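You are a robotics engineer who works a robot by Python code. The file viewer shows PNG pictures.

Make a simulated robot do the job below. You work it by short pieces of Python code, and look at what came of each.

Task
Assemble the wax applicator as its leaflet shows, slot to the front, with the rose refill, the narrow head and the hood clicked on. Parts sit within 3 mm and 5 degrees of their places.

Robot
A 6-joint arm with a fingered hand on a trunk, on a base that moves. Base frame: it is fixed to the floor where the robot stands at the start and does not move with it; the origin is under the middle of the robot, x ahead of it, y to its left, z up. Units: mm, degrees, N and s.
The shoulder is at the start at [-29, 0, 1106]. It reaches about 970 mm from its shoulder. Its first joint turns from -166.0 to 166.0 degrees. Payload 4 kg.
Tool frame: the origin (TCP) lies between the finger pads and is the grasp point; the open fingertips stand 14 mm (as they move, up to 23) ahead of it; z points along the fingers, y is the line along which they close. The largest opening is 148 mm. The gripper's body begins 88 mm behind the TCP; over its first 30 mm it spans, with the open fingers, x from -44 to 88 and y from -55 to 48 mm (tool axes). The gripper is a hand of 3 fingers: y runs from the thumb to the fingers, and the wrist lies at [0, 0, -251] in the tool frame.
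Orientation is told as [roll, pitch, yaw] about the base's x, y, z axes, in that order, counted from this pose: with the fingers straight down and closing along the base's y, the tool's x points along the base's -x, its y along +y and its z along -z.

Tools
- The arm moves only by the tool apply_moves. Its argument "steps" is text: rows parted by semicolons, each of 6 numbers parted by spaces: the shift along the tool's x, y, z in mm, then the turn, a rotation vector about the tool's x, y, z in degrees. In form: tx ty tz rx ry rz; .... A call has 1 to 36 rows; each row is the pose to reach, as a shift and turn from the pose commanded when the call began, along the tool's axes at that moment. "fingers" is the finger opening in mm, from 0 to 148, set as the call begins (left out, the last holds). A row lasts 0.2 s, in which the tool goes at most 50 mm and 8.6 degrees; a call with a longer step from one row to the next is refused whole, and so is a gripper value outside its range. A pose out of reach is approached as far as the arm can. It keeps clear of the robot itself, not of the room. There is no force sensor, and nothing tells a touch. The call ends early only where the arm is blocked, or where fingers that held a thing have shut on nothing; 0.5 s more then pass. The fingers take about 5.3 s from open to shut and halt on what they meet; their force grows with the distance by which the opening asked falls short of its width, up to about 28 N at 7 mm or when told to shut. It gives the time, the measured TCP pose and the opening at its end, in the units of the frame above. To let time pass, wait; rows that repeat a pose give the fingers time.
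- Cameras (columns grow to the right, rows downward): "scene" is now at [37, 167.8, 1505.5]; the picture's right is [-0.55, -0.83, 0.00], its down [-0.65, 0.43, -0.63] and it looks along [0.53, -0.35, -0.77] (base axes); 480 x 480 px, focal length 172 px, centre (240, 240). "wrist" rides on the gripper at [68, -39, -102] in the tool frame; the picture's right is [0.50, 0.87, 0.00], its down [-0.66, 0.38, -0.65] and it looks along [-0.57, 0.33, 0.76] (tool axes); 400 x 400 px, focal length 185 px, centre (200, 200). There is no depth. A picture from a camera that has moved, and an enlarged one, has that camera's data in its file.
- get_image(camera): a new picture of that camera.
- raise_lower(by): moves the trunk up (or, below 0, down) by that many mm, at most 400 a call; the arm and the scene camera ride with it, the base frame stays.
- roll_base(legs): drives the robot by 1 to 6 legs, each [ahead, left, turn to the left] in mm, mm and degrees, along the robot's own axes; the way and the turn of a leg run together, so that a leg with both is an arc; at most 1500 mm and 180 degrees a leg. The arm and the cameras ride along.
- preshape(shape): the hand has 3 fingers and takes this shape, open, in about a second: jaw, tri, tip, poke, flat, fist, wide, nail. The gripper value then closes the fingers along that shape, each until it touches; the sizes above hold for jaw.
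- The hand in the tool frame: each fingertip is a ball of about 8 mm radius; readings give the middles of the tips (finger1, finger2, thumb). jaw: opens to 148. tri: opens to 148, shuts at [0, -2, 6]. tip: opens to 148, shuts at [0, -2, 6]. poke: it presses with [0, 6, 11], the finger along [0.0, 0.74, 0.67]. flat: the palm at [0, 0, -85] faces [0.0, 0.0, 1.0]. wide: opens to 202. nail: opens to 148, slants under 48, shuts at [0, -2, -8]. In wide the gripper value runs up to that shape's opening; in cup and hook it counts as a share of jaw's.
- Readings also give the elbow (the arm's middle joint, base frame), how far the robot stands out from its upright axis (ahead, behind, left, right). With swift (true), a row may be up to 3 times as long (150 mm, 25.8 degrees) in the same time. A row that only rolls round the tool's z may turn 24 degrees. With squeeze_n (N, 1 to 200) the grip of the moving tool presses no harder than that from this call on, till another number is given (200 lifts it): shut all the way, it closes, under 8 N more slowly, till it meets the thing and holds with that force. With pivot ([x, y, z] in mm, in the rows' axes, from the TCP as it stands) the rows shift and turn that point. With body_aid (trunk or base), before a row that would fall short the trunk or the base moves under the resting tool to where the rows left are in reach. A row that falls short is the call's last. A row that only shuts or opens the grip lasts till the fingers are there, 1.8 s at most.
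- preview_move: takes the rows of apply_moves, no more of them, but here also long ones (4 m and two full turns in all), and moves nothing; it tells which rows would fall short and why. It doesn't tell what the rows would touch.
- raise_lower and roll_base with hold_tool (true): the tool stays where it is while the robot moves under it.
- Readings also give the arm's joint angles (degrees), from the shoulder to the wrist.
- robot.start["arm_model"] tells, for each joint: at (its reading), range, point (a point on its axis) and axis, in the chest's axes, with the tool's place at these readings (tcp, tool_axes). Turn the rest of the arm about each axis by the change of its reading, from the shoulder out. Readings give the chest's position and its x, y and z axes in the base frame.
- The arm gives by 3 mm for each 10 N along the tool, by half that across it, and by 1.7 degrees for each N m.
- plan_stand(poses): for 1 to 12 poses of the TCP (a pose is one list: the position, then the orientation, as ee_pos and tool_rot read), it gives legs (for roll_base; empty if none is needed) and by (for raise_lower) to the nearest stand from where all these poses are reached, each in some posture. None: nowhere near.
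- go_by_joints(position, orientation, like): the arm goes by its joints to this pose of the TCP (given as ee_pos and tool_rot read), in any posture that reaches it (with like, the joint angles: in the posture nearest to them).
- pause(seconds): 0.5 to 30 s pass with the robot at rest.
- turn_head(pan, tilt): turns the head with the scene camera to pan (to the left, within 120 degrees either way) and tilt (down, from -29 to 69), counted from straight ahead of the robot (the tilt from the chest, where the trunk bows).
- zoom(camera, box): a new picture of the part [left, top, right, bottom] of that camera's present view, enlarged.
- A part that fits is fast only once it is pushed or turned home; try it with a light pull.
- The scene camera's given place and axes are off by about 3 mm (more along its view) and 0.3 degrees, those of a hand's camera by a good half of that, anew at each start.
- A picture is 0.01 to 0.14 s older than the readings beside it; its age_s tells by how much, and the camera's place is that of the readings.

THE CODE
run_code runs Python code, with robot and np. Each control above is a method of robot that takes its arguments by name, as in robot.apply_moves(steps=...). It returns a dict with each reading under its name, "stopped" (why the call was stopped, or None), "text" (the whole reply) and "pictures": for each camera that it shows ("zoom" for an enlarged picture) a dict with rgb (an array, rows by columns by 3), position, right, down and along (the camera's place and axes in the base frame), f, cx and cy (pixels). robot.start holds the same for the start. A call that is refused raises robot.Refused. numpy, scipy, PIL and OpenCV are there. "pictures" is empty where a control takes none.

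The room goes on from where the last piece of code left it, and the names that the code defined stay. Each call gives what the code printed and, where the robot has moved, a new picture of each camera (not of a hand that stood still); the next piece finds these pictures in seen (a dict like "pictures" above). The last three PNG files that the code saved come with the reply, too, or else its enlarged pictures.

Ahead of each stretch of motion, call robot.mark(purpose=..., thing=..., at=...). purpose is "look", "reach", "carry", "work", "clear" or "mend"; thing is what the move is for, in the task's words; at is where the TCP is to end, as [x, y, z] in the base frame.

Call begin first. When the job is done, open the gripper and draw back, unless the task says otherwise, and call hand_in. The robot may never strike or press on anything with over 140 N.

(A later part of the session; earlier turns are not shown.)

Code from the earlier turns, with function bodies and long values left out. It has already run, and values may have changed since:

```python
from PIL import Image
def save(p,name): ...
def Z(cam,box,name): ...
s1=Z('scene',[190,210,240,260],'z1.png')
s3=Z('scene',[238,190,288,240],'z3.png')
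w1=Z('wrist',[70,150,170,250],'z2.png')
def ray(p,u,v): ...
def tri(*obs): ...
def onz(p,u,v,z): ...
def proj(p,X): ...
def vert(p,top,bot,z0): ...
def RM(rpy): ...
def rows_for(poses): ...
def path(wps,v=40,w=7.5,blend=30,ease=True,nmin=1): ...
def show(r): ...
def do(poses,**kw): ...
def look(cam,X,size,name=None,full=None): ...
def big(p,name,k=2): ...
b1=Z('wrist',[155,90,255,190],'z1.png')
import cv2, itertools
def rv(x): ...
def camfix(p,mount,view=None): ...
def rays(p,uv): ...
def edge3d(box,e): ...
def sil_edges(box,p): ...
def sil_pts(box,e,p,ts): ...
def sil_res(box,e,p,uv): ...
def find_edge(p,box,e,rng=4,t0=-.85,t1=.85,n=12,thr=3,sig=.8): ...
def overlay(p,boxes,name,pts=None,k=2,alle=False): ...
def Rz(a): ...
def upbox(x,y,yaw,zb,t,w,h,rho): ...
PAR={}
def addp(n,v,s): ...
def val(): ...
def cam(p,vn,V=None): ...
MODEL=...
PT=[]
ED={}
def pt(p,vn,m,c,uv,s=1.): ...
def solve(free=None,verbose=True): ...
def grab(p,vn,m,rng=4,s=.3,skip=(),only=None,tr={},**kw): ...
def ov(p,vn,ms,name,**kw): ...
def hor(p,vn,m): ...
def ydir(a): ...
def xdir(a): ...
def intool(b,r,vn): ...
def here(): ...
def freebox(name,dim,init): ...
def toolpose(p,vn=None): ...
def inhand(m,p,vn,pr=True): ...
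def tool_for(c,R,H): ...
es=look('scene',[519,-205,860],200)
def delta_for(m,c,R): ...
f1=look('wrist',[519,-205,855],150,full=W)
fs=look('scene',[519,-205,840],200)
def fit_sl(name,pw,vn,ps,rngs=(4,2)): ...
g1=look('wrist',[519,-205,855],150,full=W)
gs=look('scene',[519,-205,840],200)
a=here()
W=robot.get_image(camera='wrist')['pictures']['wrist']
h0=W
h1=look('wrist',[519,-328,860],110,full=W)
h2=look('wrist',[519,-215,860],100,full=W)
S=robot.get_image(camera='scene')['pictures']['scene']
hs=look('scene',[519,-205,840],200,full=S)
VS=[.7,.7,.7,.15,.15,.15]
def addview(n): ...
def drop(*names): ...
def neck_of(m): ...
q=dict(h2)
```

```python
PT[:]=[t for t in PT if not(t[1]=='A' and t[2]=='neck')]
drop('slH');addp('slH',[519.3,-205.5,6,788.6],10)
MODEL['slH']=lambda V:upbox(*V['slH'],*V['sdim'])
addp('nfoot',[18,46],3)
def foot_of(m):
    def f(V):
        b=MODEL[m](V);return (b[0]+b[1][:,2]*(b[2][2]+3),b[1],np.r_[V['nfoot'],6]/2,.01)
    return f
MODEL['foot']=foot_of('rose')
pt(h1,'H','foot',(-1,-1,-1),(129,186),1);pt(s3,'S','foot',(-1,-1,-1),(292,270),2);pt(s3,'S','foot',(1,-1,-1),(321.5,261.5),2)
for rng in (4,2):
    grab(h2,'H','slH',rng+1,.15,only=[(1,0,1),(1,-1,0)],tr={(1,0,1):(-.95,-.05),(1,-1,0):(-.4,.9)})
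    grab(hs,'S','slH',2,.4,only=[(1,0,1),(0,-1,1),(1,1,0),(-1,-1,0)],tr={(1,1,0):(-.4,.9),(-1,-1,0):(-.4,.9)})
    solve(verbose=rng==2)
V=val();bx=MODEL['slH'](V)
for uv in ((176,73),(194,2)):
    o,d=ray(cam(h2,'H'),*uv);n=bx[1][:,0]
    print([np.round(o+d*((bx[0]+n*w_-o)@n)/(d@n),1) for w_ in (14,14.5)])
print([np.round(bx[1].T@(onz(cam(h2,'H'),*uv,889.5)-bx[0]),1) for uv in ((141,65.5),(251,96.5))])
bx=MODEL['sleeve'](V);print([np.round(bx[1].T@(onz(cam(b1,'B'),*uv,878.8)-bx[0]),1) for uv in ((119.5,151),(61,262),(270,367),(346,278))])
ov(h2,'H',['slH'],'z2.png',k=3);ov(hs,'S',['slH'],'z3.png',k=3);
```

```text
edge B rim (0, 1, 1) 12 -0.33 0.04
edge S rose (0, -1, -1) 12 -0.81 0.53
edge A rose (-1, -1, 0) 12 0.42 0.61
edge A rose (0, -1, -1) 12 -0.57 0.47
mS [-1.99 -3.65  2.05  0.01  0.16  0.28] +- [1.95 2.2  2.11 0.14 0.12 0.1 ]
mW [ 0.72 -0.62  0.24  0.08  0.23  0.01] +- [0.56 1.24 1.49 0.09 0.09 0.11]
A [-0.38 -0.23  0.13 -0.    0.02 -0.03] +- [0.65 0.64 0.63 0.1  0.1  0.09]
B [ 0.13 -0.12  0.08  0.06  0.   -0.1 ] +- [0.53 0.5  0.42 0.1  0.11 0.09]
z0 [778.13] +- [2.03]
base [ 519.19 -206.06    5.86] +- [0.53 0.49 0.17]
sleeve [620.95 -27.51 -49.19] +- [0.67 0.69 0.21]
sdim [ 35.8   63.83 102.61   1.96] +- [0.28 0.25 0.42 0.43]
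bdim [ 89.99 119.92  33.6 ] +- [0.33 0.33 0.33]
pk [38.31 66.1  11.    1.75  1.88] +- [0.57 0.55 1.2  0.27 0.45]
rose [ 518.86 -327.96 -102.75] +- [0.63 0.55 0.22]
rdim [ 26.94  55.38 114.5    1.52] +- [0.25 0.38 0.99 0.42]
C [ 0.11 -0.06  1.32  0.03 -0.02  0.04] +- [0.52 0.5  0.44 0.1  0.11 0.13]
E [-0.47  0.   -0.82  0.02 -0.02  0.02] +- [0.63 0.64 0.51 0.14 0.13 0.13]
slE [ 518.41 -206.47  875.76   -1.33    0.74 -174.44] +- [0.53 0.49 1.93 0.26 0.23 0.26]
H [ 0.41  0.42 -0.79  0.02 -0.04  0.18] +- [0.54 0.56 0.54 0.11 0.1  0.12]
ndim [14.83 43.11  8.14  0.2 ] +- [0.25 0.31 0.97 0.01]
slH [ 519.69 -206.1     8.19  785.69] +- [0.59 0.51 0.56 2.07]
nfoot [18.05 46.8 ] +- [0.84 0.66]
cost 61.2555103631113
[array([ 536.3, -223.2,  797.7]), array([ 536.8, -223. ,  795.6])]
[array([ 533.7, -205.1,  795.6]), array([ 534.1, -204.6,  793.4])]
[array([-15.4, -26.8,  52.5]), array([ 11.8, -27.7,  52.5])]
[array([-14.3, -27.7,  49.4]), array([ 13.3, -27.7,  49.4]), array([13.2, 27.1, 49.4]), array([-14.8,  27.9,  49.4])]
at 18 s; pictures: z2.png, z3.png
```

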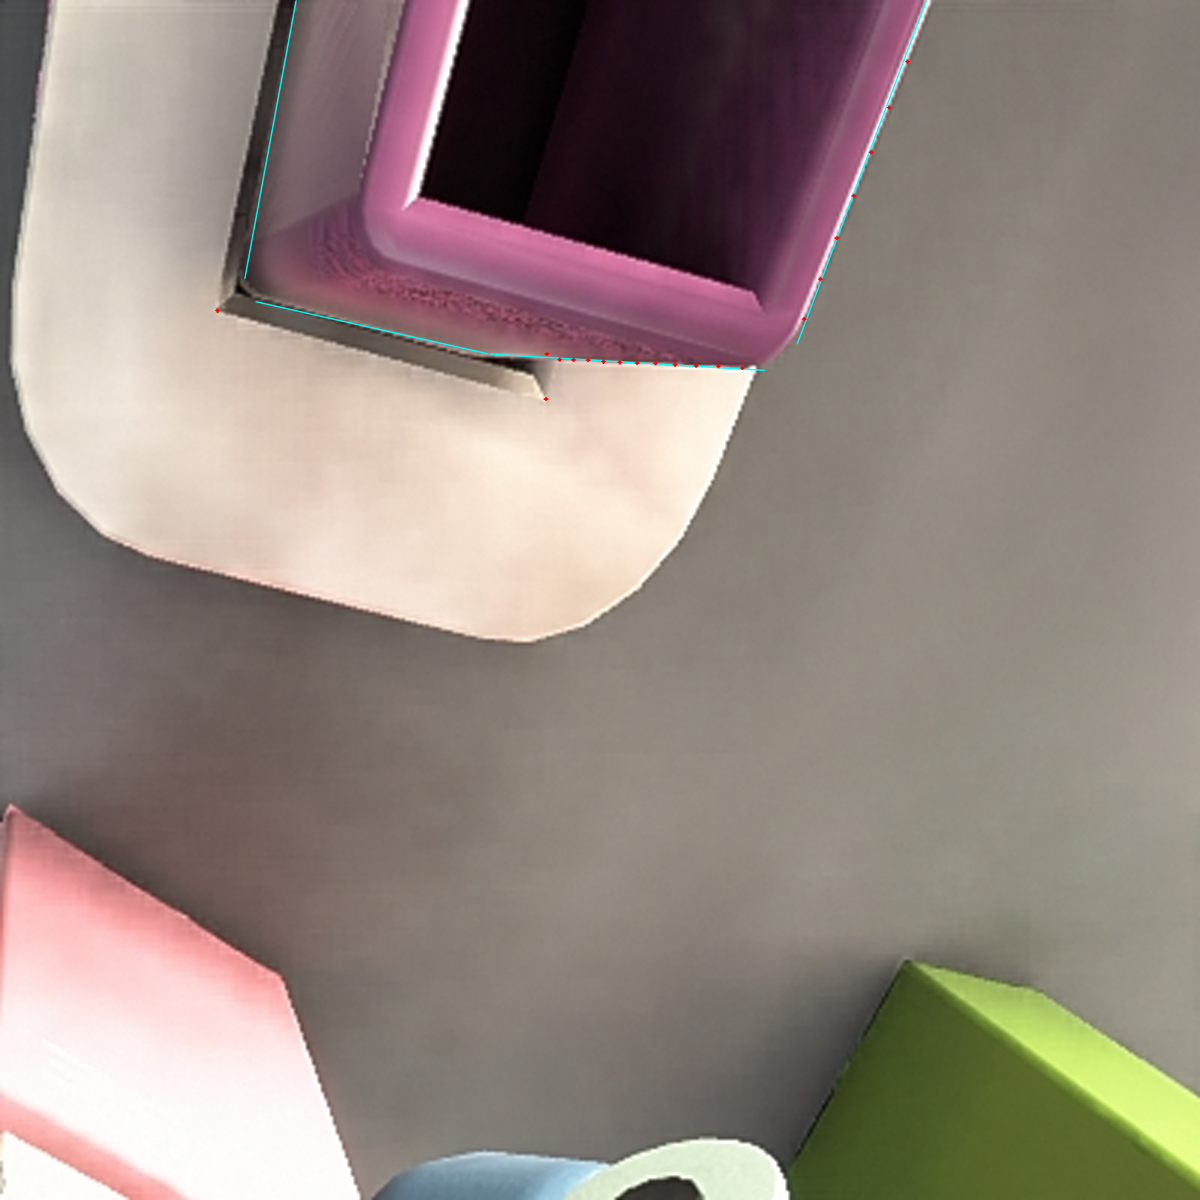

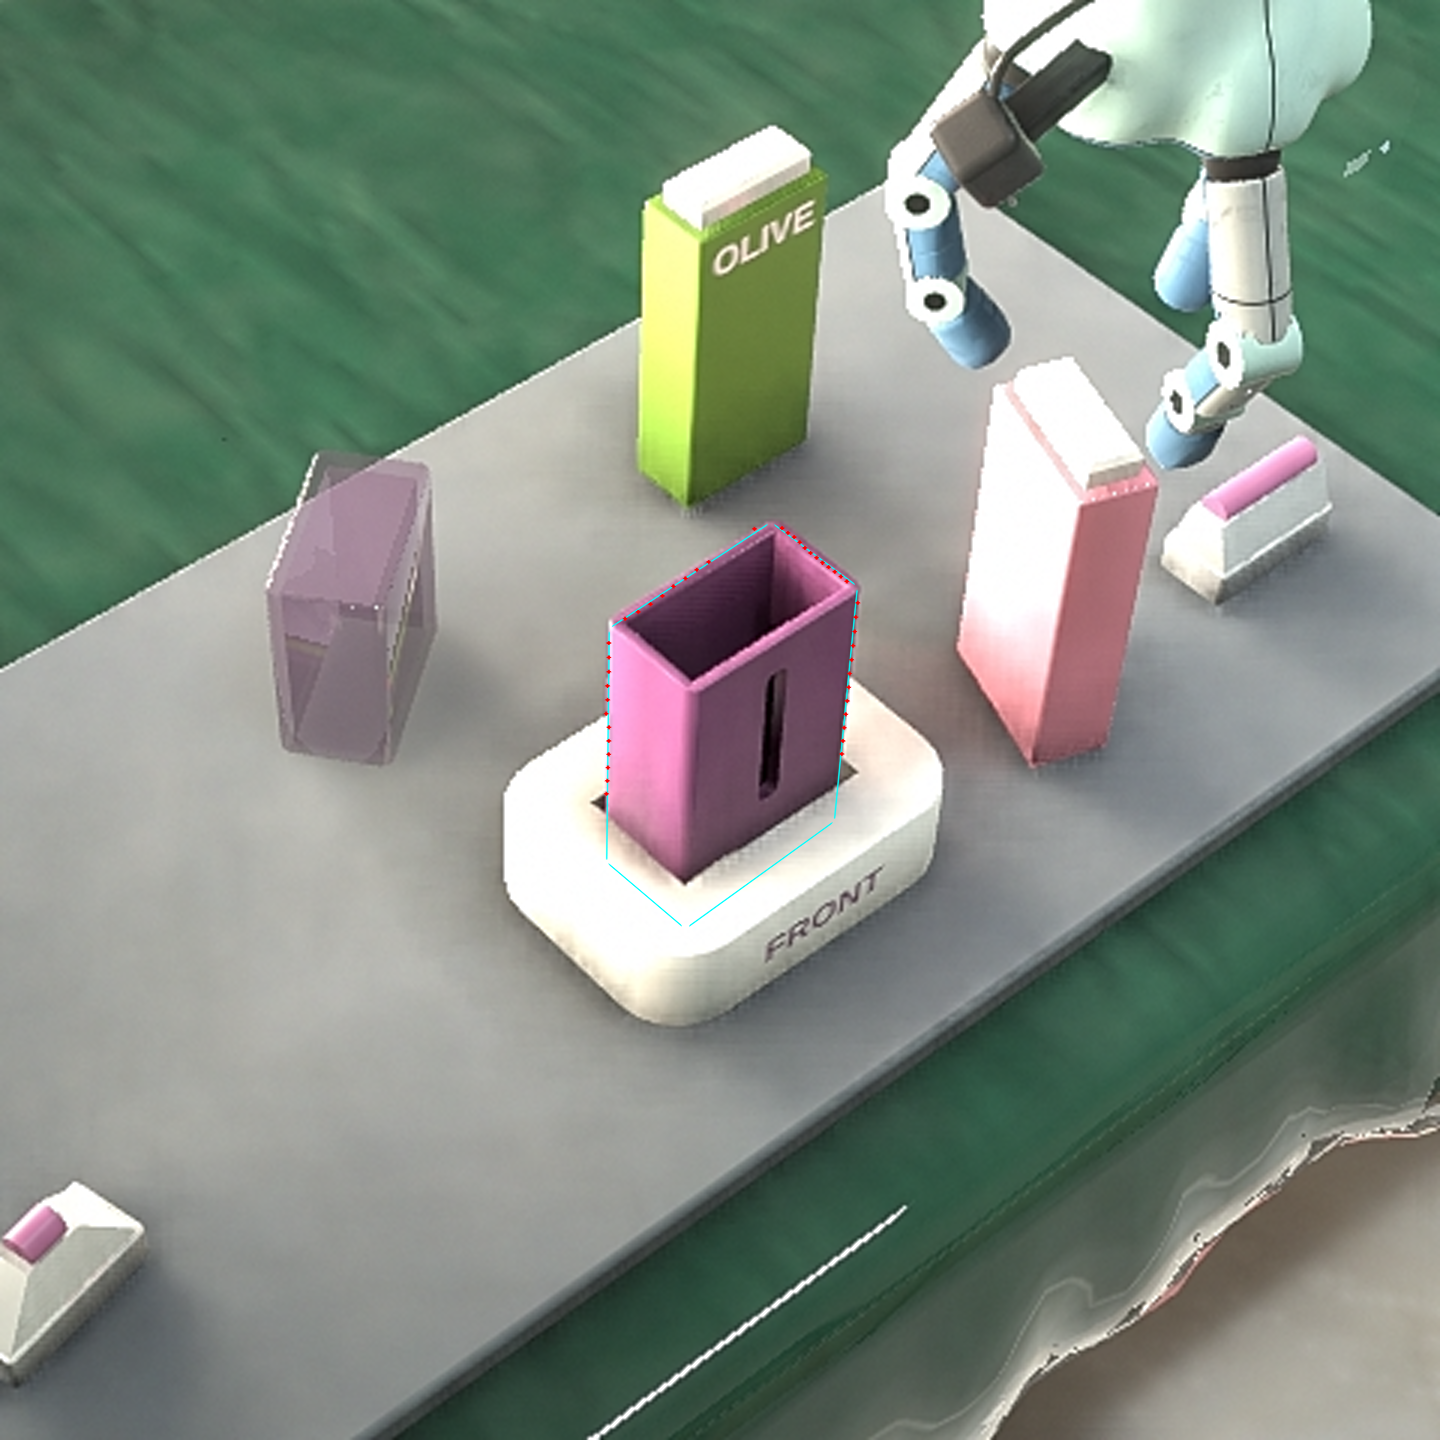

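```python
_find=find_edge
def find_edge(p,box,e,rng=4,t0=-.85,t1=.85,chroma=False,**kw):
    if chroma:
        p=dict(p);f=p['rgb'].astype(float);c=f[...,0]-f[...,1];p['rgb']=np.stack([c,c,c],2);kw.setdefault('sig',1.1)
    return _find(p,box,e,rng,t0,t1,**kw)
for rng in (3,3):
    grab(h2,'H','slH',rng+1,.15,only=[(1,0,1),(1,-1,0)],tr={(1,0,1):(-.95,-.05),(1,-1,0):(-.2,.9)})
    grab(hs,'S','slH',rng,.4,only=[(1,0,1),(0,-1,1),(1,1,0),(-1,-1,0)],tr={(1,1,0):(-.4,.9),(-1,-1,0):(-.4,.9)},chroma=True)
    grab(s1,'S','sleeve',4,.4,chroma=True)
    grab(es,'S','slE',3,.4,only=[(1,0,-1),(0,-1,-1),(-1,-1,0),(1,1,0)],tr={(-1,-1,0):(-.9,.3),(1,1,0):(-.9,.1)},chroma=True)
    grab(s3,'S','rose',4,.4,only=[(0,-1,-1),(-1,0,-1),(1,-1,0)],chroma=True)
    grab(w1,'A','rose',3,.3,only=[(0,-1,-1),(1,0,-1),(1,1,0),(-1,-1,0)],chroma=True)
    solve(verbose=False)
solve()
def tips_on(p,vn,t,Rt,opening,name,k=2,z=5.9):
    q=cam(p,vn);im=cv2.resize(p['rgb'].astype(np.uint8),None,fx=k,fy=k,interpolation=cv2.INTER_CUBIC);rr=opening/2+8.3
    for a in (30,150,270):
        X=t+Rt@np.array([rr*np.cos(np.radians(a)),rr*np.sin(np.radians(a)),z]);d=X-q['position'];d/=np.linalg.norm(d)
        u=np.cross(d,[0,0,1]);u/=np.linalg.norm(u);v=np.cross(d,u);th=np.linspace(0,6.283,40)
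        uv=proj(q,X+8*(np.outer(np.cos(th),u)+np.outer(np.sin(th),v)))*k-.5
        cv2.polylines(im,[(uv*16).astype(np.int32)],True,(255,255,0),1,cv2.LINE_AA,4)
    Image.fromarray(im).save(name)
t,Rt=toolpose(h1,'H');print(t)
h3=look('wrist',t,130,full=h0);hs2=Z('scene',[255,190,295,230],'z2.png')
tips_on(h3,'H',t,Rt,57.8,'z1.png');tips_on(hs2,'S',t,Rt,57.8,'z2.png')
```

```text
mS [-2.42 -2.53  1.67  0.09  0.18  0.25] +- [1.96 2.2  2.1  0.14 0.12 0.1 ]
mW [ 0.82 -0.48  0.21  0.11  0.22  0.01] +- [0.56 1.24 1.48 0.09 0.09 0.11]
A [-0.34 -0.34  0.15  0.01 -0.02  0.01] +- [0.65 0.64 0.63 0.1  0.1  0.09]
B [ 0.15 -0.12 -0.04  0.05  0.01 -0.05] +- [0.53 0.49 0.42 0.1  0.11 0.09]
z0 [778.26] +- [2.03]
base [ 519.29 -205.91    5.87] +- [0.53 0.49 0.17]
sleeve [620.9  -27.38 -49.18] +- [0.67 0.68 0.21]
sdim [ 35.9   63.86 102.7    2.31] +- [0.28 0.25 0.42 0.43]
bdim [ 89.92 119.89  33.67] +- [0.33 0.33 0.32]
pk [38.35 65.99 11.05  1.72  1.88] +- [0.57 0.55 1.2  0.27 0.45]
rose [ 518.76 -327.66 -102.92] +- [0.64 0.55 0.22]
rdim [ 27.03  55.29 115.31   1.43] +- [0.25 0.38 1.06 0.41]
C [ 0.15 -0.05  1.2   0.03 -0.02  0.04] +- [0.52 0.5  0.44 0.1  0.11 0.13]
E [-0.54 -0.1  -0.85  0.04 -0.03  0.02] +- [0.63 0.64 0.51 0.14 0.13 0.13]
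slE [ 518.49 -206.48  875.98   -1.35    0.77 -174.45] +- [0.53 0.49 1.93 0.26 0.23 0.26]
H [ 0.42  0.56 -0.53  0.07 -0.04  0.08] +- [0.54 0.56 0.53 0.11 0.1  0.12]
ndim [14.8  43.05  7.64  0.2 ] +- [0.26 0.31 1.05 0.01]
slH [ 519.46 -205.72    6.85  788.48] +- [0.6  0.52 0.56 2.06]
nfoot [18.34 46.96] +- [0.88 0.68]
cost 42.65271787779677
[ 506.67163728 -325.15359062  940.0014733 ]
at 18 s; pictures: z1.png, z2.png
```

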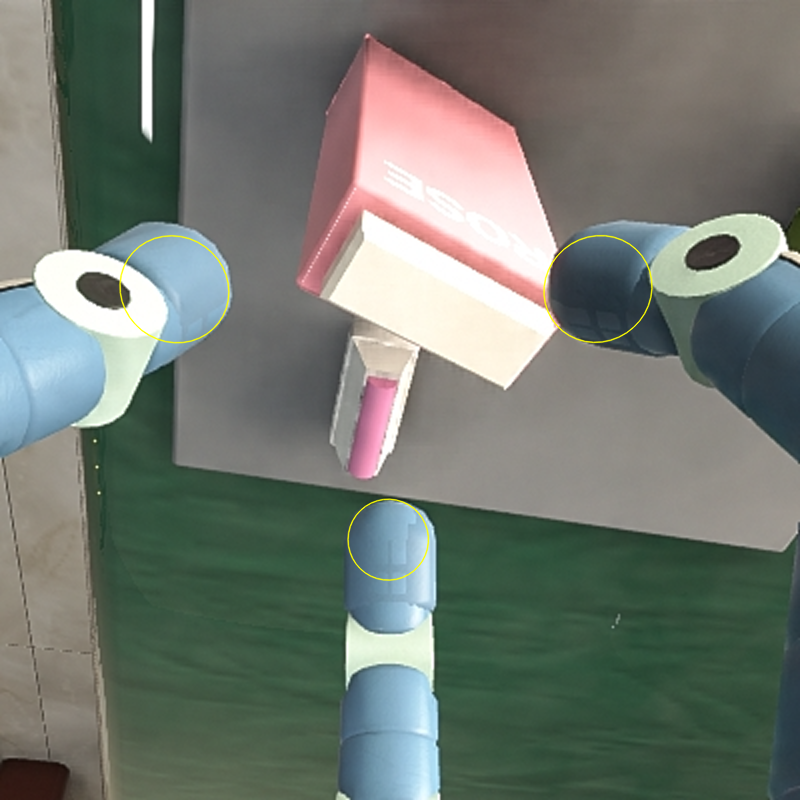

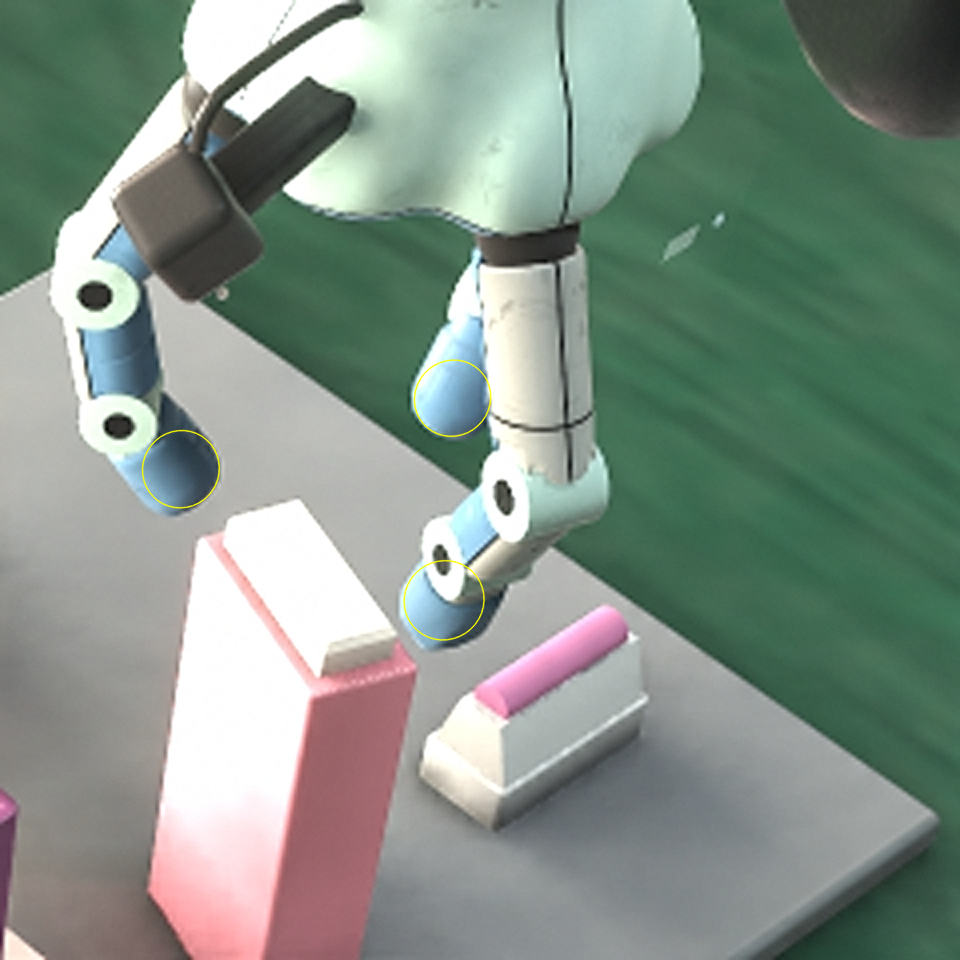

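```python
robot.mark(purpose='reach',thing='rose refill',at=[506.7,-324.8,889.5])
r=do(path([[506.7,-324.8,889.5,0,0,-102.9]],v=20),fingers=48)
r=do([here()],fingers=0,squeeze_n=14)
W=robot.get_image(camera='wrist')['pictures']['wrist']
i1=look('wrist',[519,-328,875],110,full=W);addview('I');is_=look('scene',[519,-328,850],200,full=S)
freebox('roI','rdim',MODEL['rose'](val()));MODEL['neI']=neck_of('roI')
ov(i1,'I',['rose','neck'],'z1.png',alle=True);ov(is_,'S',['rose','neck'],'z2.png');
```

```text
{'stopped': None, 'clock': 19.8, 'ee_pos': [506.8, -325.6, 889.6], 'tool_rot': [0.2, 0.2, -102.8], 'opening': 47.9, 'fingertips': [[27.9, 16.1, 6.5], [-27.3, 16.5, 5.6], [-0.2, -32.2, 6.6]], 'joint angles': [31.9, 45.2, 0.0, 71.6, 5.8, 56.0, -22.0], 'chest position': [-59.9, -0.2, 1111.0]}
cmd [ 506.7 -324.8  889.5] [   0.     0.  -102.9]
{'stopped': None, 'clock': 21.1, 'ee_pos': [507.9, -325.2, 889.6], 'tool_rot': [0.2, 0.2, -102.8], 'opening': 28.5, 'fingertips': [[17.4, 9.7, 5.8], [-20.2, 10.4, 5.2], [0.0, -19.9, 4.4]], 'joint angles': [31.8, 45.3, 0.0, 71.6, 5.7, 55.9, -22.0], 'chest position': [-59.8, -0.2, 1110.9]}
cmd [ 506.7 -324.8  889.5] [   0.     0.  -102.9]
at 21 s; pictures: scene, wrist, z1.png, z2.png
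```

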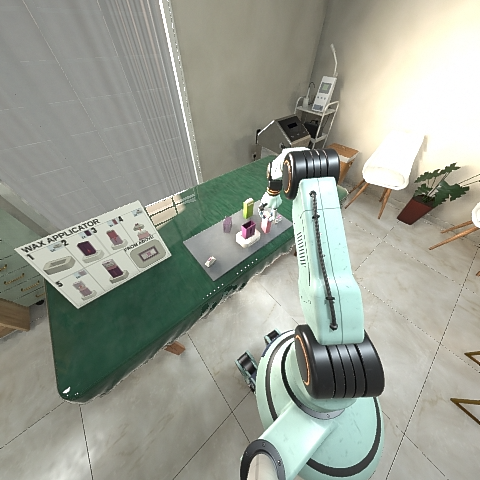

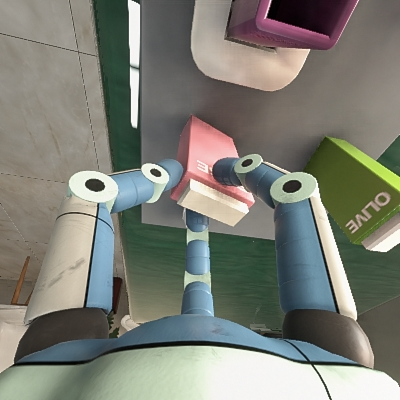

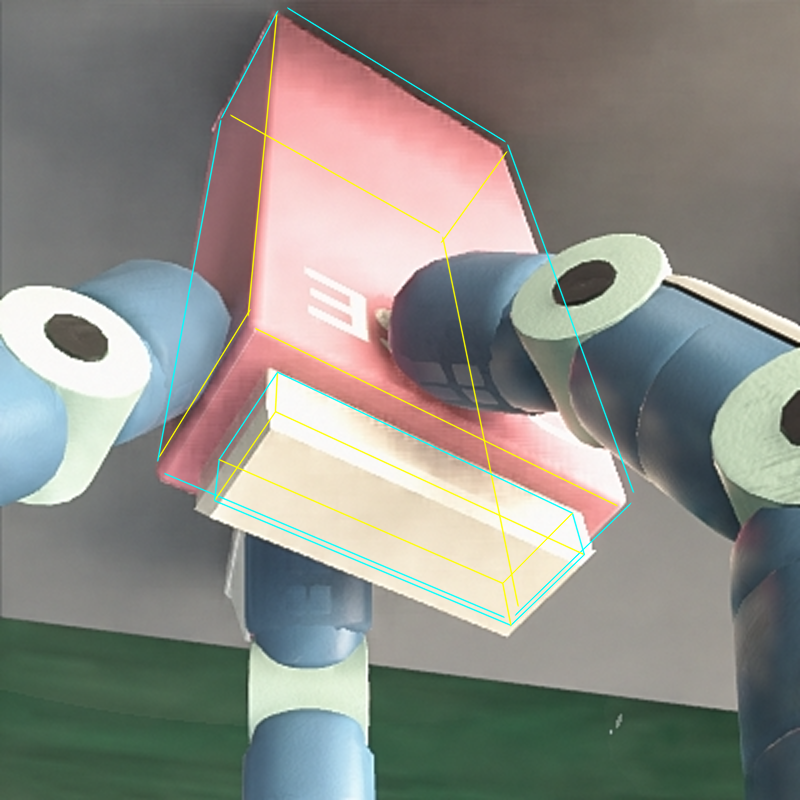

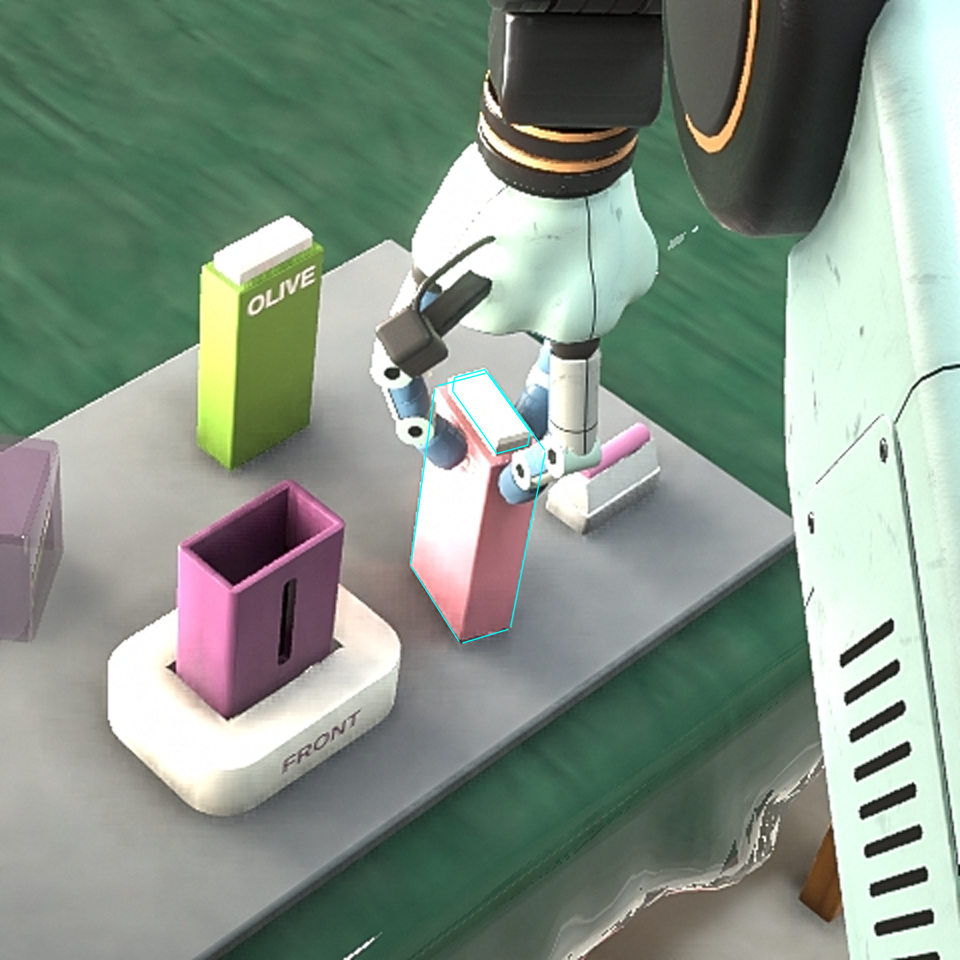

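```python
i2=Z('wrist',[215,0,365,150],'z2.png')
for c,uv in [((-1,-1,1),(135,215)),((1,-1,1),(105,258.5)),((1,1,1),(254,318.5)),((-1,1,1),(291,281.5))]: pt(i1,'I','neI',c,uv,1.2)
pt(i1,'I','roI',(-1,-1,-1),(139,5),3)
solve(['roI'],verbose=False);PT[:]=[t for t in PT if t[2]!='roI']
def grab_rose(p,vn,m,rng):
    grab(p,vn,m,rng,.15,only=[(-1,0,-1),(0,-1,-1),(1,-1,0),(-1,1,0),(0,1,1),(1,0,1)],tr={(-1,1,0):(-.9,-.15),(1,-1,0):(-.9,0),(0,1,1):(-.95,-.6),(1,0,1):(-1,-.87)},chroma=True)
for rng in (6,3):
    grab_rose(i1,'I','roI',rng)
    grab(i2,'I','slH',rng,.15,only=[(1,0,1),(0,-1,1),(-1,-1,0)],tr={(1,0,1):(-.95,-.3),(-1,-1,0):(-.2,.9)},chroma=True)
    solve(verbose=rng==3)
H=inhand('roI',i1,'I')
ov(i1,'I',['roI','neI'],'z1.png');ov(i2,'I',['slH','rim'],'z2.png',alle=True);
```

```text
mS [-2.31 -2.28  1.63  0.1   0.17  0.26] +- [1.93 2.19 2.05 0.14 0.12 0.1 ]
mW [ 0.87 -0.4   0.2   0.11  0.2   0.03] +- [0.55 1.23 1.47 0.09 0.09 0.11]
A [-0.32 -0.3   0.08  0.01 -0.01  0.03] +- [0.65 0.64 0.63 0.1  0.1  0.09]
B [ 0.1  -0.12 -0.1   0.06  0.01 -0.04] +- [0.52 0.49 0.42 0.1  0.11 0.09]
z0 [778.24] +- [2.02]
base [ 519.26 -205.87    5.85] +- [0.51 0.48 0.17]
sleeve [620.92 -27.37 -49.2 ] +- [0.67 0.68 0.2 ]
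sdim [ 35.88  63.86 102.67   2.25] +- [0.28 0.25 0.42 0.42]
bdim [ 89.92 119.88  33.68] +- [0.32 0.32 0.32]
pk [38.36 65.97 11.05  1.72  1.87] +- [0.57 0.55 1.2  0.27 0.45]
rose [ 518.67 -327.61 -102.9 ] +- [0.61 0.52 0.22]
rdim [ 27.01  55.37 114.25   1.58] +- [0.23 0.31 0.55 0.39]
C [ 0.09 -0.02  1.13  0.04 -0.02  0.05] +- [0.51 0.49 0.43 0.1  0.11 0.13]
E [-0.52 -0.04 -0.88  0.05 -0.03  0.02] +- [0.62 0.63 0.51 0.14 0.13 0.13]
slE [ 518.44 -206.48  875.97   -1.38    0.78 -174.47] +- [0.53 0.48 1.92 0.26 0.23 0.26]
H [ 0.36  0.63 -0.28  0.08 -0.02  0.08] +- [0.49 0.49 0.51 0.1  0.09 0.12]
ndim [14.89 43.11  9.07  0.2 ] +- [0.21 0.29 0.28 0.01]
slH [ 519.39 -205.79    7.44  788.34] +- [0.59 0.5  0.43 2.05]
nfoot [17.39 46.38] +- [0.54 0.52]
I [ 0.14 -0.18 -0.01 -0.04 -0.02 -0.04] +- [0.58 0.48 0.69 0.14 0.14 0.15]
roI [ 518.4  -329.45  835.75   -0.58    0.02 -102.44] +- [0.81 0.64 2.1  0.21 0.24 0.28]
cost 54.92860226608079
tool [ 506.7 -326.2  889.8] [  -0.07    0.33 -102.68] | in hand c [-0.91 12.22 54.08] rot [ 0.51 -0.31 -0.23] top [-0.6 12.7 -3. ] bottom [ -1.2  11.7 111.2]
at 21 s; pictures: z1.png, z2.png
```

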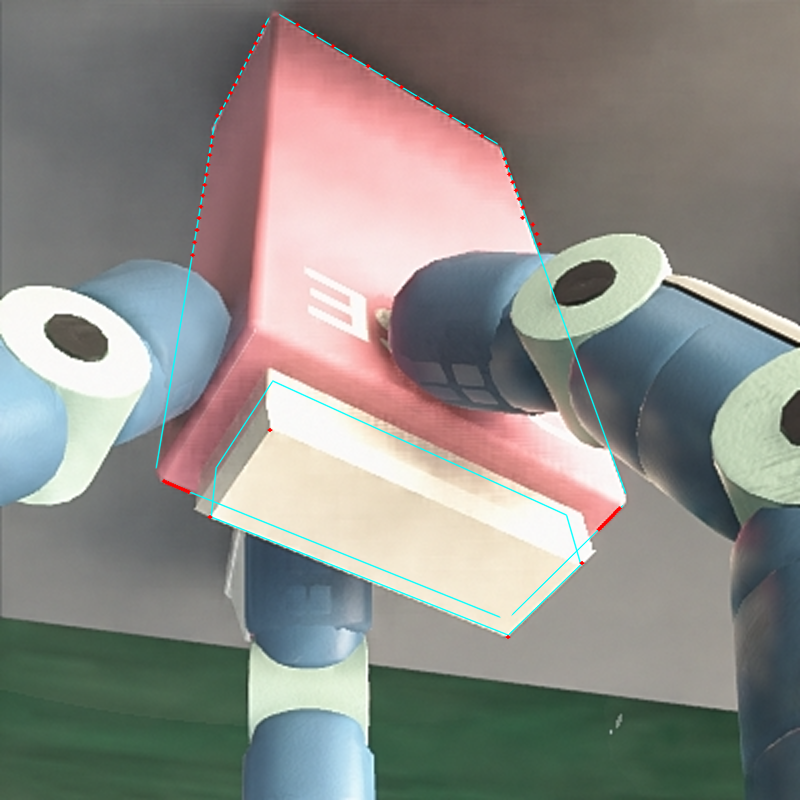

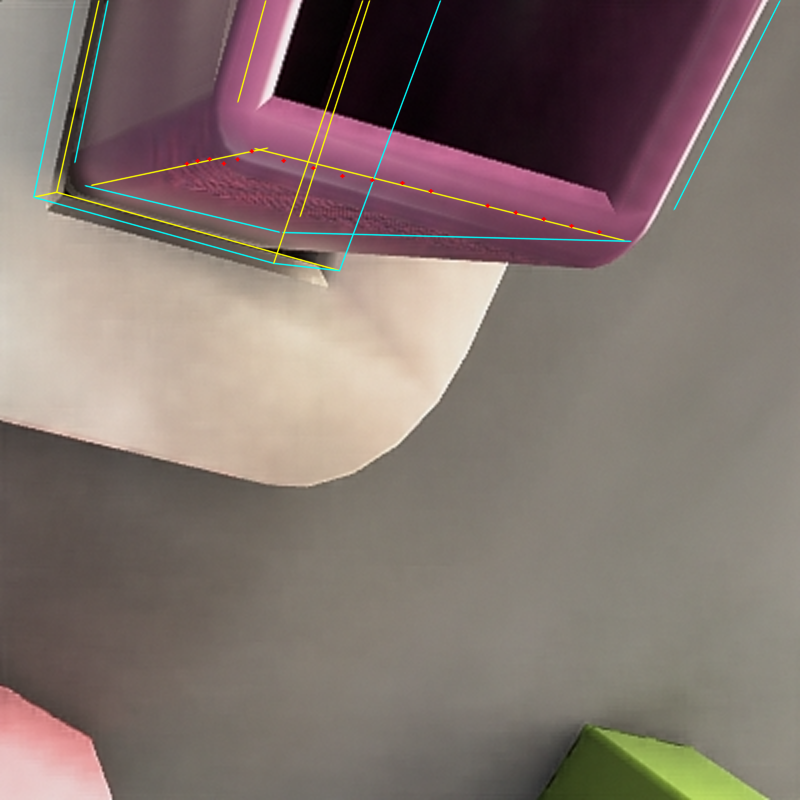

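```python
for k in [k for k in ED if k[0]==id(i2)]: del ED[k]
pt(i2,'I','rim',(-1,-1,1),(23.5,104.5),1);pt(i2,'I','rim',(1,-1,1),(164.5,144),1)
solve(verbose=False)
for rng in (6,3):
    grab(i2,'I','slH',rng,.15,only=[(1,0,1),(1,-1,0)],tr={(1,0,1):(-.95,-.4),(1,-1,0):(-.2,.9)})
    solve(verbose=False)
V=val();print({k:np.round(V[k],2) for k in ('slH','I','base','rdim','sdim','mW')})
H=inhand('roI',i1,'I')
T=tool_for([V['slH'][0],V['slH'][1],905+V['rdim'][2]/2],Rz(V['slH'][2]),H);print(T)
assert abs(V['slH'][0]-519.4)<1.5 and abs(V['slH'][1]+205.8)<1.5
robot.mark(purpose='carry',thing='rose refill into the sleeve',at=[float(T[0]),float(T[1]),910])
a=here();a[2]=T[2]+12;a[5]+=25;a0=here();a0[2]+=25;b_=T.copy();b_[2]+=10
r=do(path([a0,a,b_,T],v=32,w=8,blend=40))
W=robot.get_image(camera='wrist')['pictures']['wrist'];j0=W
j1=look('wrist',[519,-206,1000],115,full=W);addview('J');j2=look('wrist',[519,-206,890],100,full=W);js=look('scene',[519,-206,930],200,full=S)
t,Rt=toolpose(j1);freebox('roJ','rdim',(t+Rt@H[0],Rt@H[1]));MODEL['neJ']=neck_of('roJ')
ov(j1,'J',['roJ','neJ'],'z1.png');ov(j2,'J',['roJ','slH'],'z2.png');ov(js,'S',['roJ','slH'],'z3.png');
```

```text
{'slH': array([ 519.36, -205.85,    6.76,  788.09]), 'I': array([ 0.42,  0.82,  0.19,  0.08, -0.04,  0.04]), 'base': array([ 519.12, -206.03,    5.84]), 'rdim': array([ 27.  ,  55.37, 114.26,   1.58]), 'sdim': array([ 35.93,  63.93, 102.82,   2.29]), 'mW': array([ 0.93, -0.62, -0.02,  0.12,  0.22,  0.02])}
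tool [ 507.1 -325.   889.9] [  -0.08    0.45 -102.6 ] | in hand c [-0.56 12.16 54.09] rot [ 0.51 -0.29 -0.26] top [-0.3 12.7 -3. ] bottom [ -0.9  11.7 111.2]
[ 520.50540102 -218.44025513 1016.11448216    0.50951637    0.29069602
    6.49676155]
{'stopped': None, 'clock': 24.9, 'ee_pos': [522.0, -218.0, 1015.8], 'tool_rot': [0.7, 0.2, 6.7], 'opening': 27.7, 'fingertips': [[17.3, 9.4, 5.0], [-20.2, 10.4, 5.2], [-0.2, -18.4, 4.9]], 'joint angles': [23.0, 30.8, 0.0, 75.6, 4.2, 66.3, -121.2], 'chest position': [-59.7, -0.3, 1111.0]}
cmd [ 520.5 -218.4 1016.1] [0.51 0.29 6.5 ]
at 25 s; pictures: scene, wrist, z1.png, z2.png, z3.png
```

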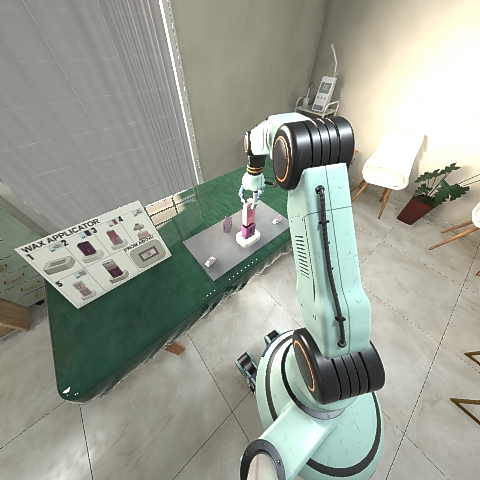

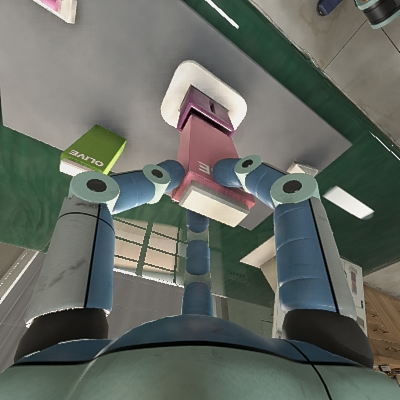

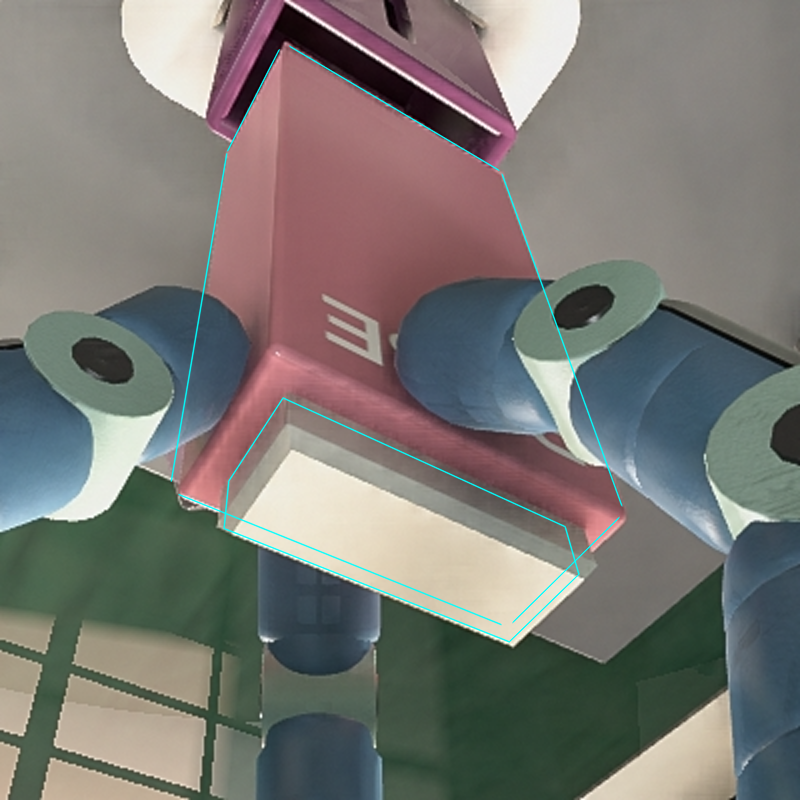

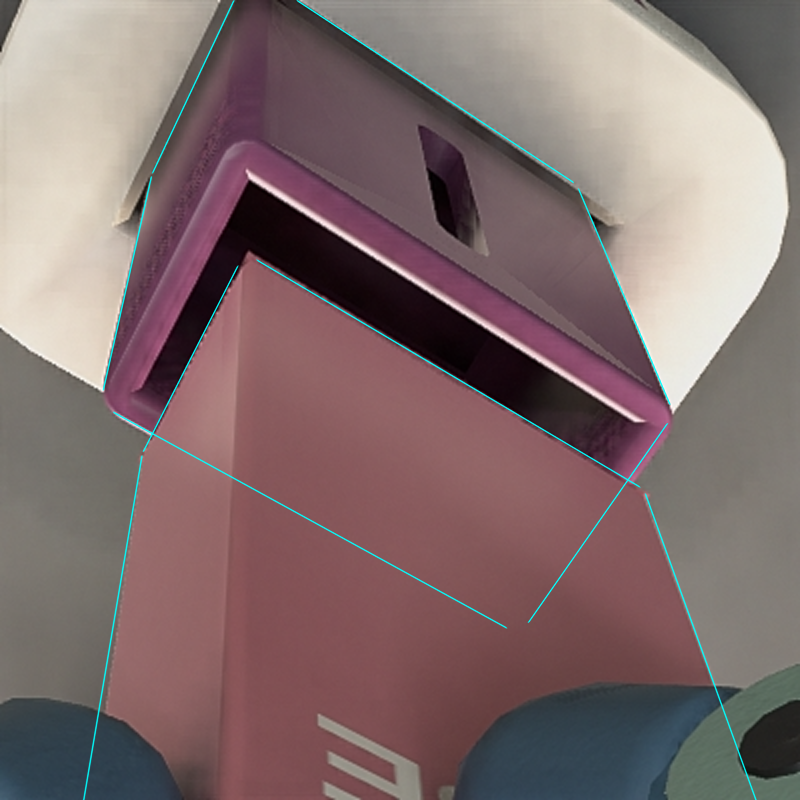

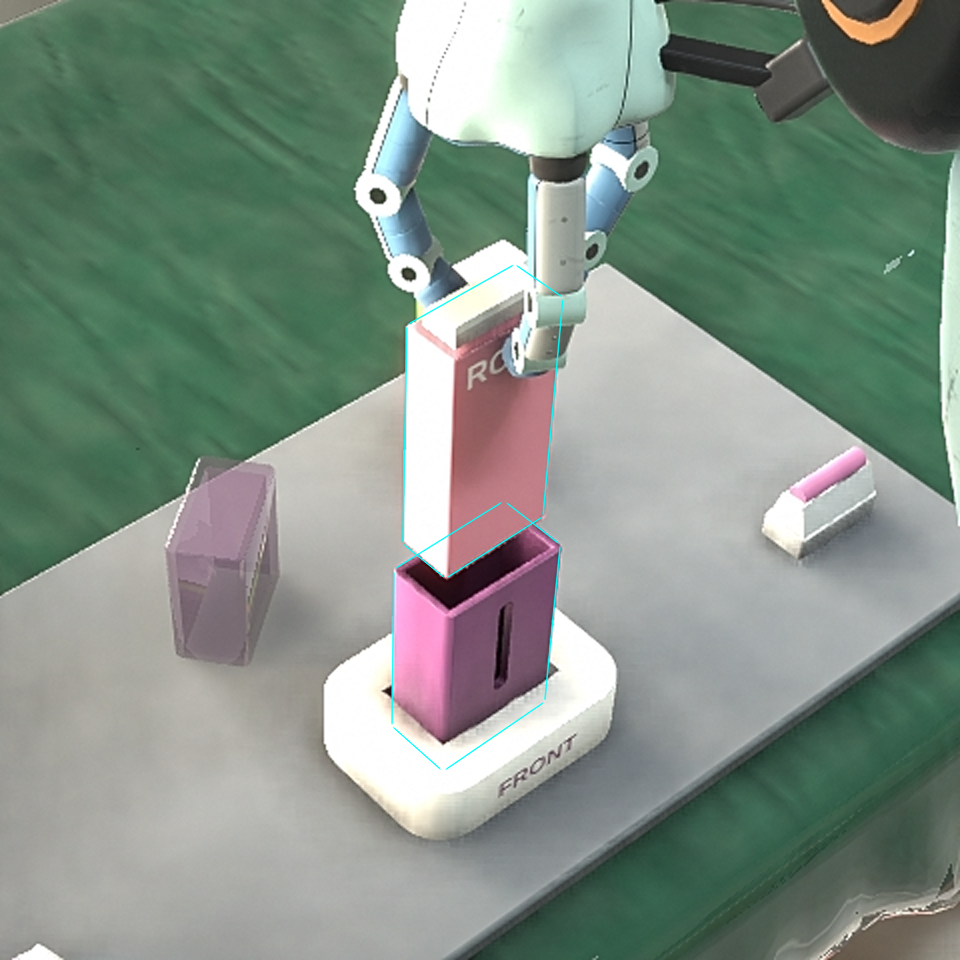

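```python
for c,uv in [((-1,-1,1),(146,224.5)),((1,-1,1),(116,265.5)),((1,1,1),(257,323.5)),((-1,1,1),(292,288.5))]: pt(j1,'J','neJ',c,uv,1.2)
pt(j2,'J','rim',(1,-1,1),(56.5,112),1.2);pt(j2,'J','rim',(-1,1,1),(312.5,112.5),1.5)
for rng in (5,3):
    grab(j1,'J','roJ',rng,.15,only=[(0,1,1),(1,0,1)],tr={(0,1,1):(-.95,-.6),(1,0,1):(-1,-.87)},chroma=True)
    grab(j2,'J','roJ',rng,.15,only=[(-1,0,-1),(0,-1,-1),(1,-1,0),(-1,1,0)],tr={(-1,1,0):(-.9,-.1),(1,-1,0):(-.9,0)},chroma=True)
    grab(j2,'J','slH',rng,.15,only=[(1,-1,0),(-1,1,0),(0,1,1),(1,0,1)],tr={(-1,1,0):(-.2,.9),(1,-1,0):(-.2,.9),(0,1,1):(-.95,-.55),(1,0,1):(-1,-.85)},chroma=True)
    grab(js,'S','roJ',3,.4,only=[(-1,0,-1),(-1,-1,0)],tr={(-1,-1,0):(-.9,.2)},chroma=True)
    solve(verbose=False)
solve()
H=inhand('roJ',j1,'J');b=MODEL['roJ'](val());print('bottom',b[0]-b[1][:,2]*b[2][2])
ov(j1,'J',['roJ','neJ'],'z1.png');ov(j2,'J',['roJ','slH'],'z2.png');
```

```text
edge S slH (1, 1, 0) 12 -0.59 0.24
mS [-3.02 -2.18  0.51  0.1   0.22  0.26] +- [1.76 2.03 1.99 0.13 0.11 0.09]
mW [ 0.92 -0.79 -0.23  0.07  0.23  0.01] +- [0.47 1.21 1.44 0.08 0.09 0.1 ]
A [-0.41 -0.46  0.12  0.01 -0.01  0.01] +- [0.62 0.62 0.62 0.09 0.09 0.08]
B [ 0.25 -0.12  0.13  0.04  0.   -0.07] +- [0.51 0.47 0.39 0.09 0.11 0.09]
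z0 [778.27] +- [1.97]
base [ 519.06 -205.96    5.81] +- [0.44 0.42 0.16]
sleeve [620.91 -27.22 -49.19] +- [0.6  0.59 0.2 ]
sdim [ 36.06  64.14 102.71   2.48] +- [0.26 0.22 0.4  0.42]
bdim [ 90.02 119.98  33.73] +- [0.32 0.32 0.31]
pk [38.4  66.14 11.07  1.72  1.89] +- [0.56 0.54 1.2  0.27 0.45]
rose [ 518.38 -327.74 -102.88] +- [0.52 0.46 0.22]
rdim [ 26.98  55.35 114.12   1.73] +- [0.22 0.26 0.47 0.37]
C [ 0.24 -0.04  1.24  0.01 -0.04  0.03] +- [0.49 0.47 0.41 0.09 0.11 0.13]
E [-0.79 -0.06 -0.77  0.02  0.03  0.  ] +- [0.59 0.59 0.5  0.13 0.13 0.13]
slE [ 518.3  -206.53  876.07   -1.35    0.78 -174.49] +- [0.45 0.41 1.89 0.26 0.23 0.26]
H [ 0.2   0.01 -0.59  0.07 -0.01  0.04] +- [0.46 0.48 0.45 0.1  0.09 0.11]
ndim [14.88 43.05  9.06  0.2 ] +- [0.19 0.26 0.22 0.01]
slH [ 519.17 -205.58    6.07  789.05] +- [0.44 0.42 0.24 1.97]
nfoot [17.43 46.32] +- [0.52 0.5 ]
I [ 0.45  0.75  0.24  0.08 -0.03  0.03] +- [0.51 0.48 0.53 0.12 0.13 0.14]
roI [ 518.74 -327.48  836.27   -0.56    0.13 -102.3 ] +- [0.59 0.53 1.98 0.19 0.21 0.27]
J [-0.1  -0.18 -0.44  0.04 -0.01  0.07] +- [0.57 0.56 0.49 0.11 0.11 0.13]
roJ [ 520.43 -203.93  962.34   -0.36   -0.12    6.09] +- [0.46 0.46 1.88 0.16 0.18 0.26]
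cost 60.96166113815922
tool [ 521.9 -217.  1015.8] [0.61 0.18 6.8 ] | in hand c [-0.22 12.54 53.57] rot [ 0.97 -0.31  0.71] top [ 0.1 13.5 -3.5] bottom [ -0.5  11.6 110.6]
bottom [ 520.59062021 -204.27406624  905.27886873]
at 25 s; pictures: z1.png, z2.png
```

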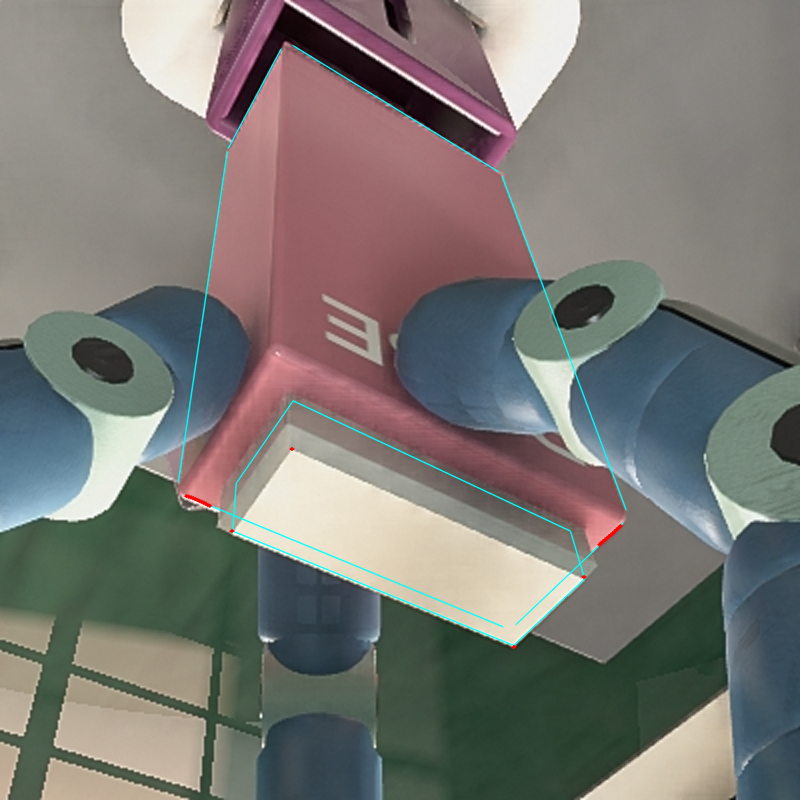

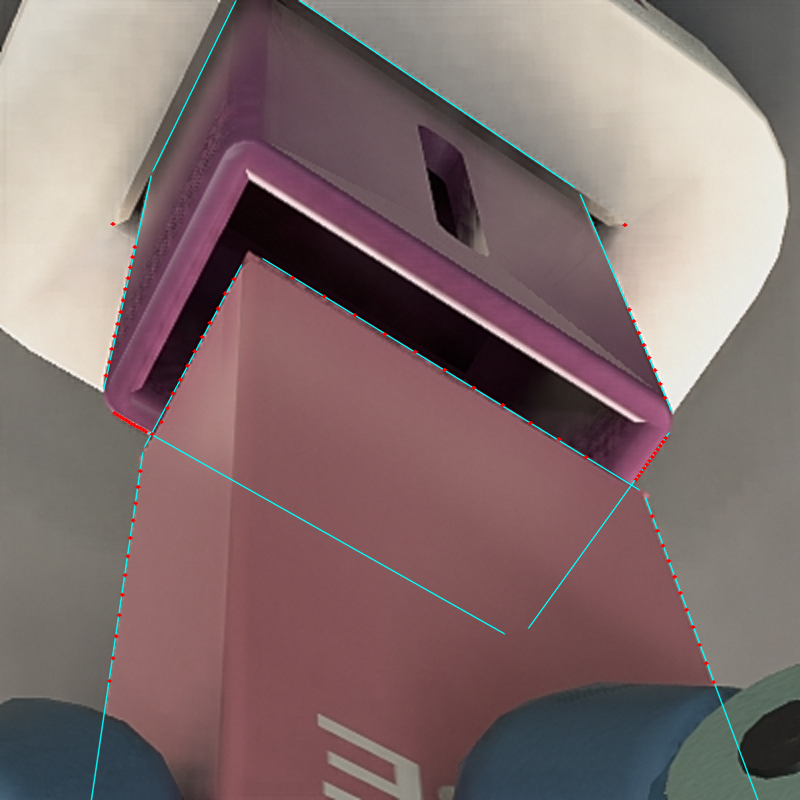

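```python
V=val();sx,sy,sa,_=V['slH'];hh=V['rdim'][2]/2
T1=delta_for('roJ',[sx,sy,897+hh],Rz(sa));T2=delta_for('roJ',[sx,sy,884+hh],Rz(sa));print(T1,T2)
r=do(path([T1,T2],v=5,w=1,blend=2))
W=robot.get_image(camera='wrist')['pictures']['wrist']
k1=look('wrist',[519,-206,980],115,full=W);addview('K');k2=look('wrist',[519,-206,890],100,full=W);ks=look('scene',[519,-206,930],200,full=S)
t,Rt=toolpose(k1);freebox('roK','rdim',(t+Rt@H[0],Rt@H[1]));MODEL['neK']=neck_of('roK');print(t)
ov(k1,'K',['roK','neK'],'z1.png');ov(k2,'K',['roK','slH'],'z2.png');ov(ks,'S',['roK','slH'],'z3.png');
```

```text
[ 519.39181762 -220.40456858 1007.74911111    0.86657944    0.41113745
    6.47874725] [ 519.39181762 -220.40456858  994.74911111    0.86657944    0.41113745
    6.47874725]
{'stopped': None, 'clock': 26.7, 'ee_pos': [520.2, -219.2, 994.2], 'tool_rot': [0.7, 0.2, 6.7], 'opening': 27.7, 'fingertips': [[18.1, 10.5, 6.6], [-18.3, 12.1, 4.6], [-0.2, -18.4, 4.9]], 'joint angles': [23.1, 32.0, 0.0, 77.2, 4.3, 63.5, -121.4], 'chest position': [-59.9, -0.2, 1111.0]}
cmd [ 519.4 -220.4  994.7] [0.87 0.41 6.48]
[ 520.14675327 -220.11972612  994.72359244]
at 27 s; pictures: scene, wrist, z1.png, z2.png, z3.png
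```

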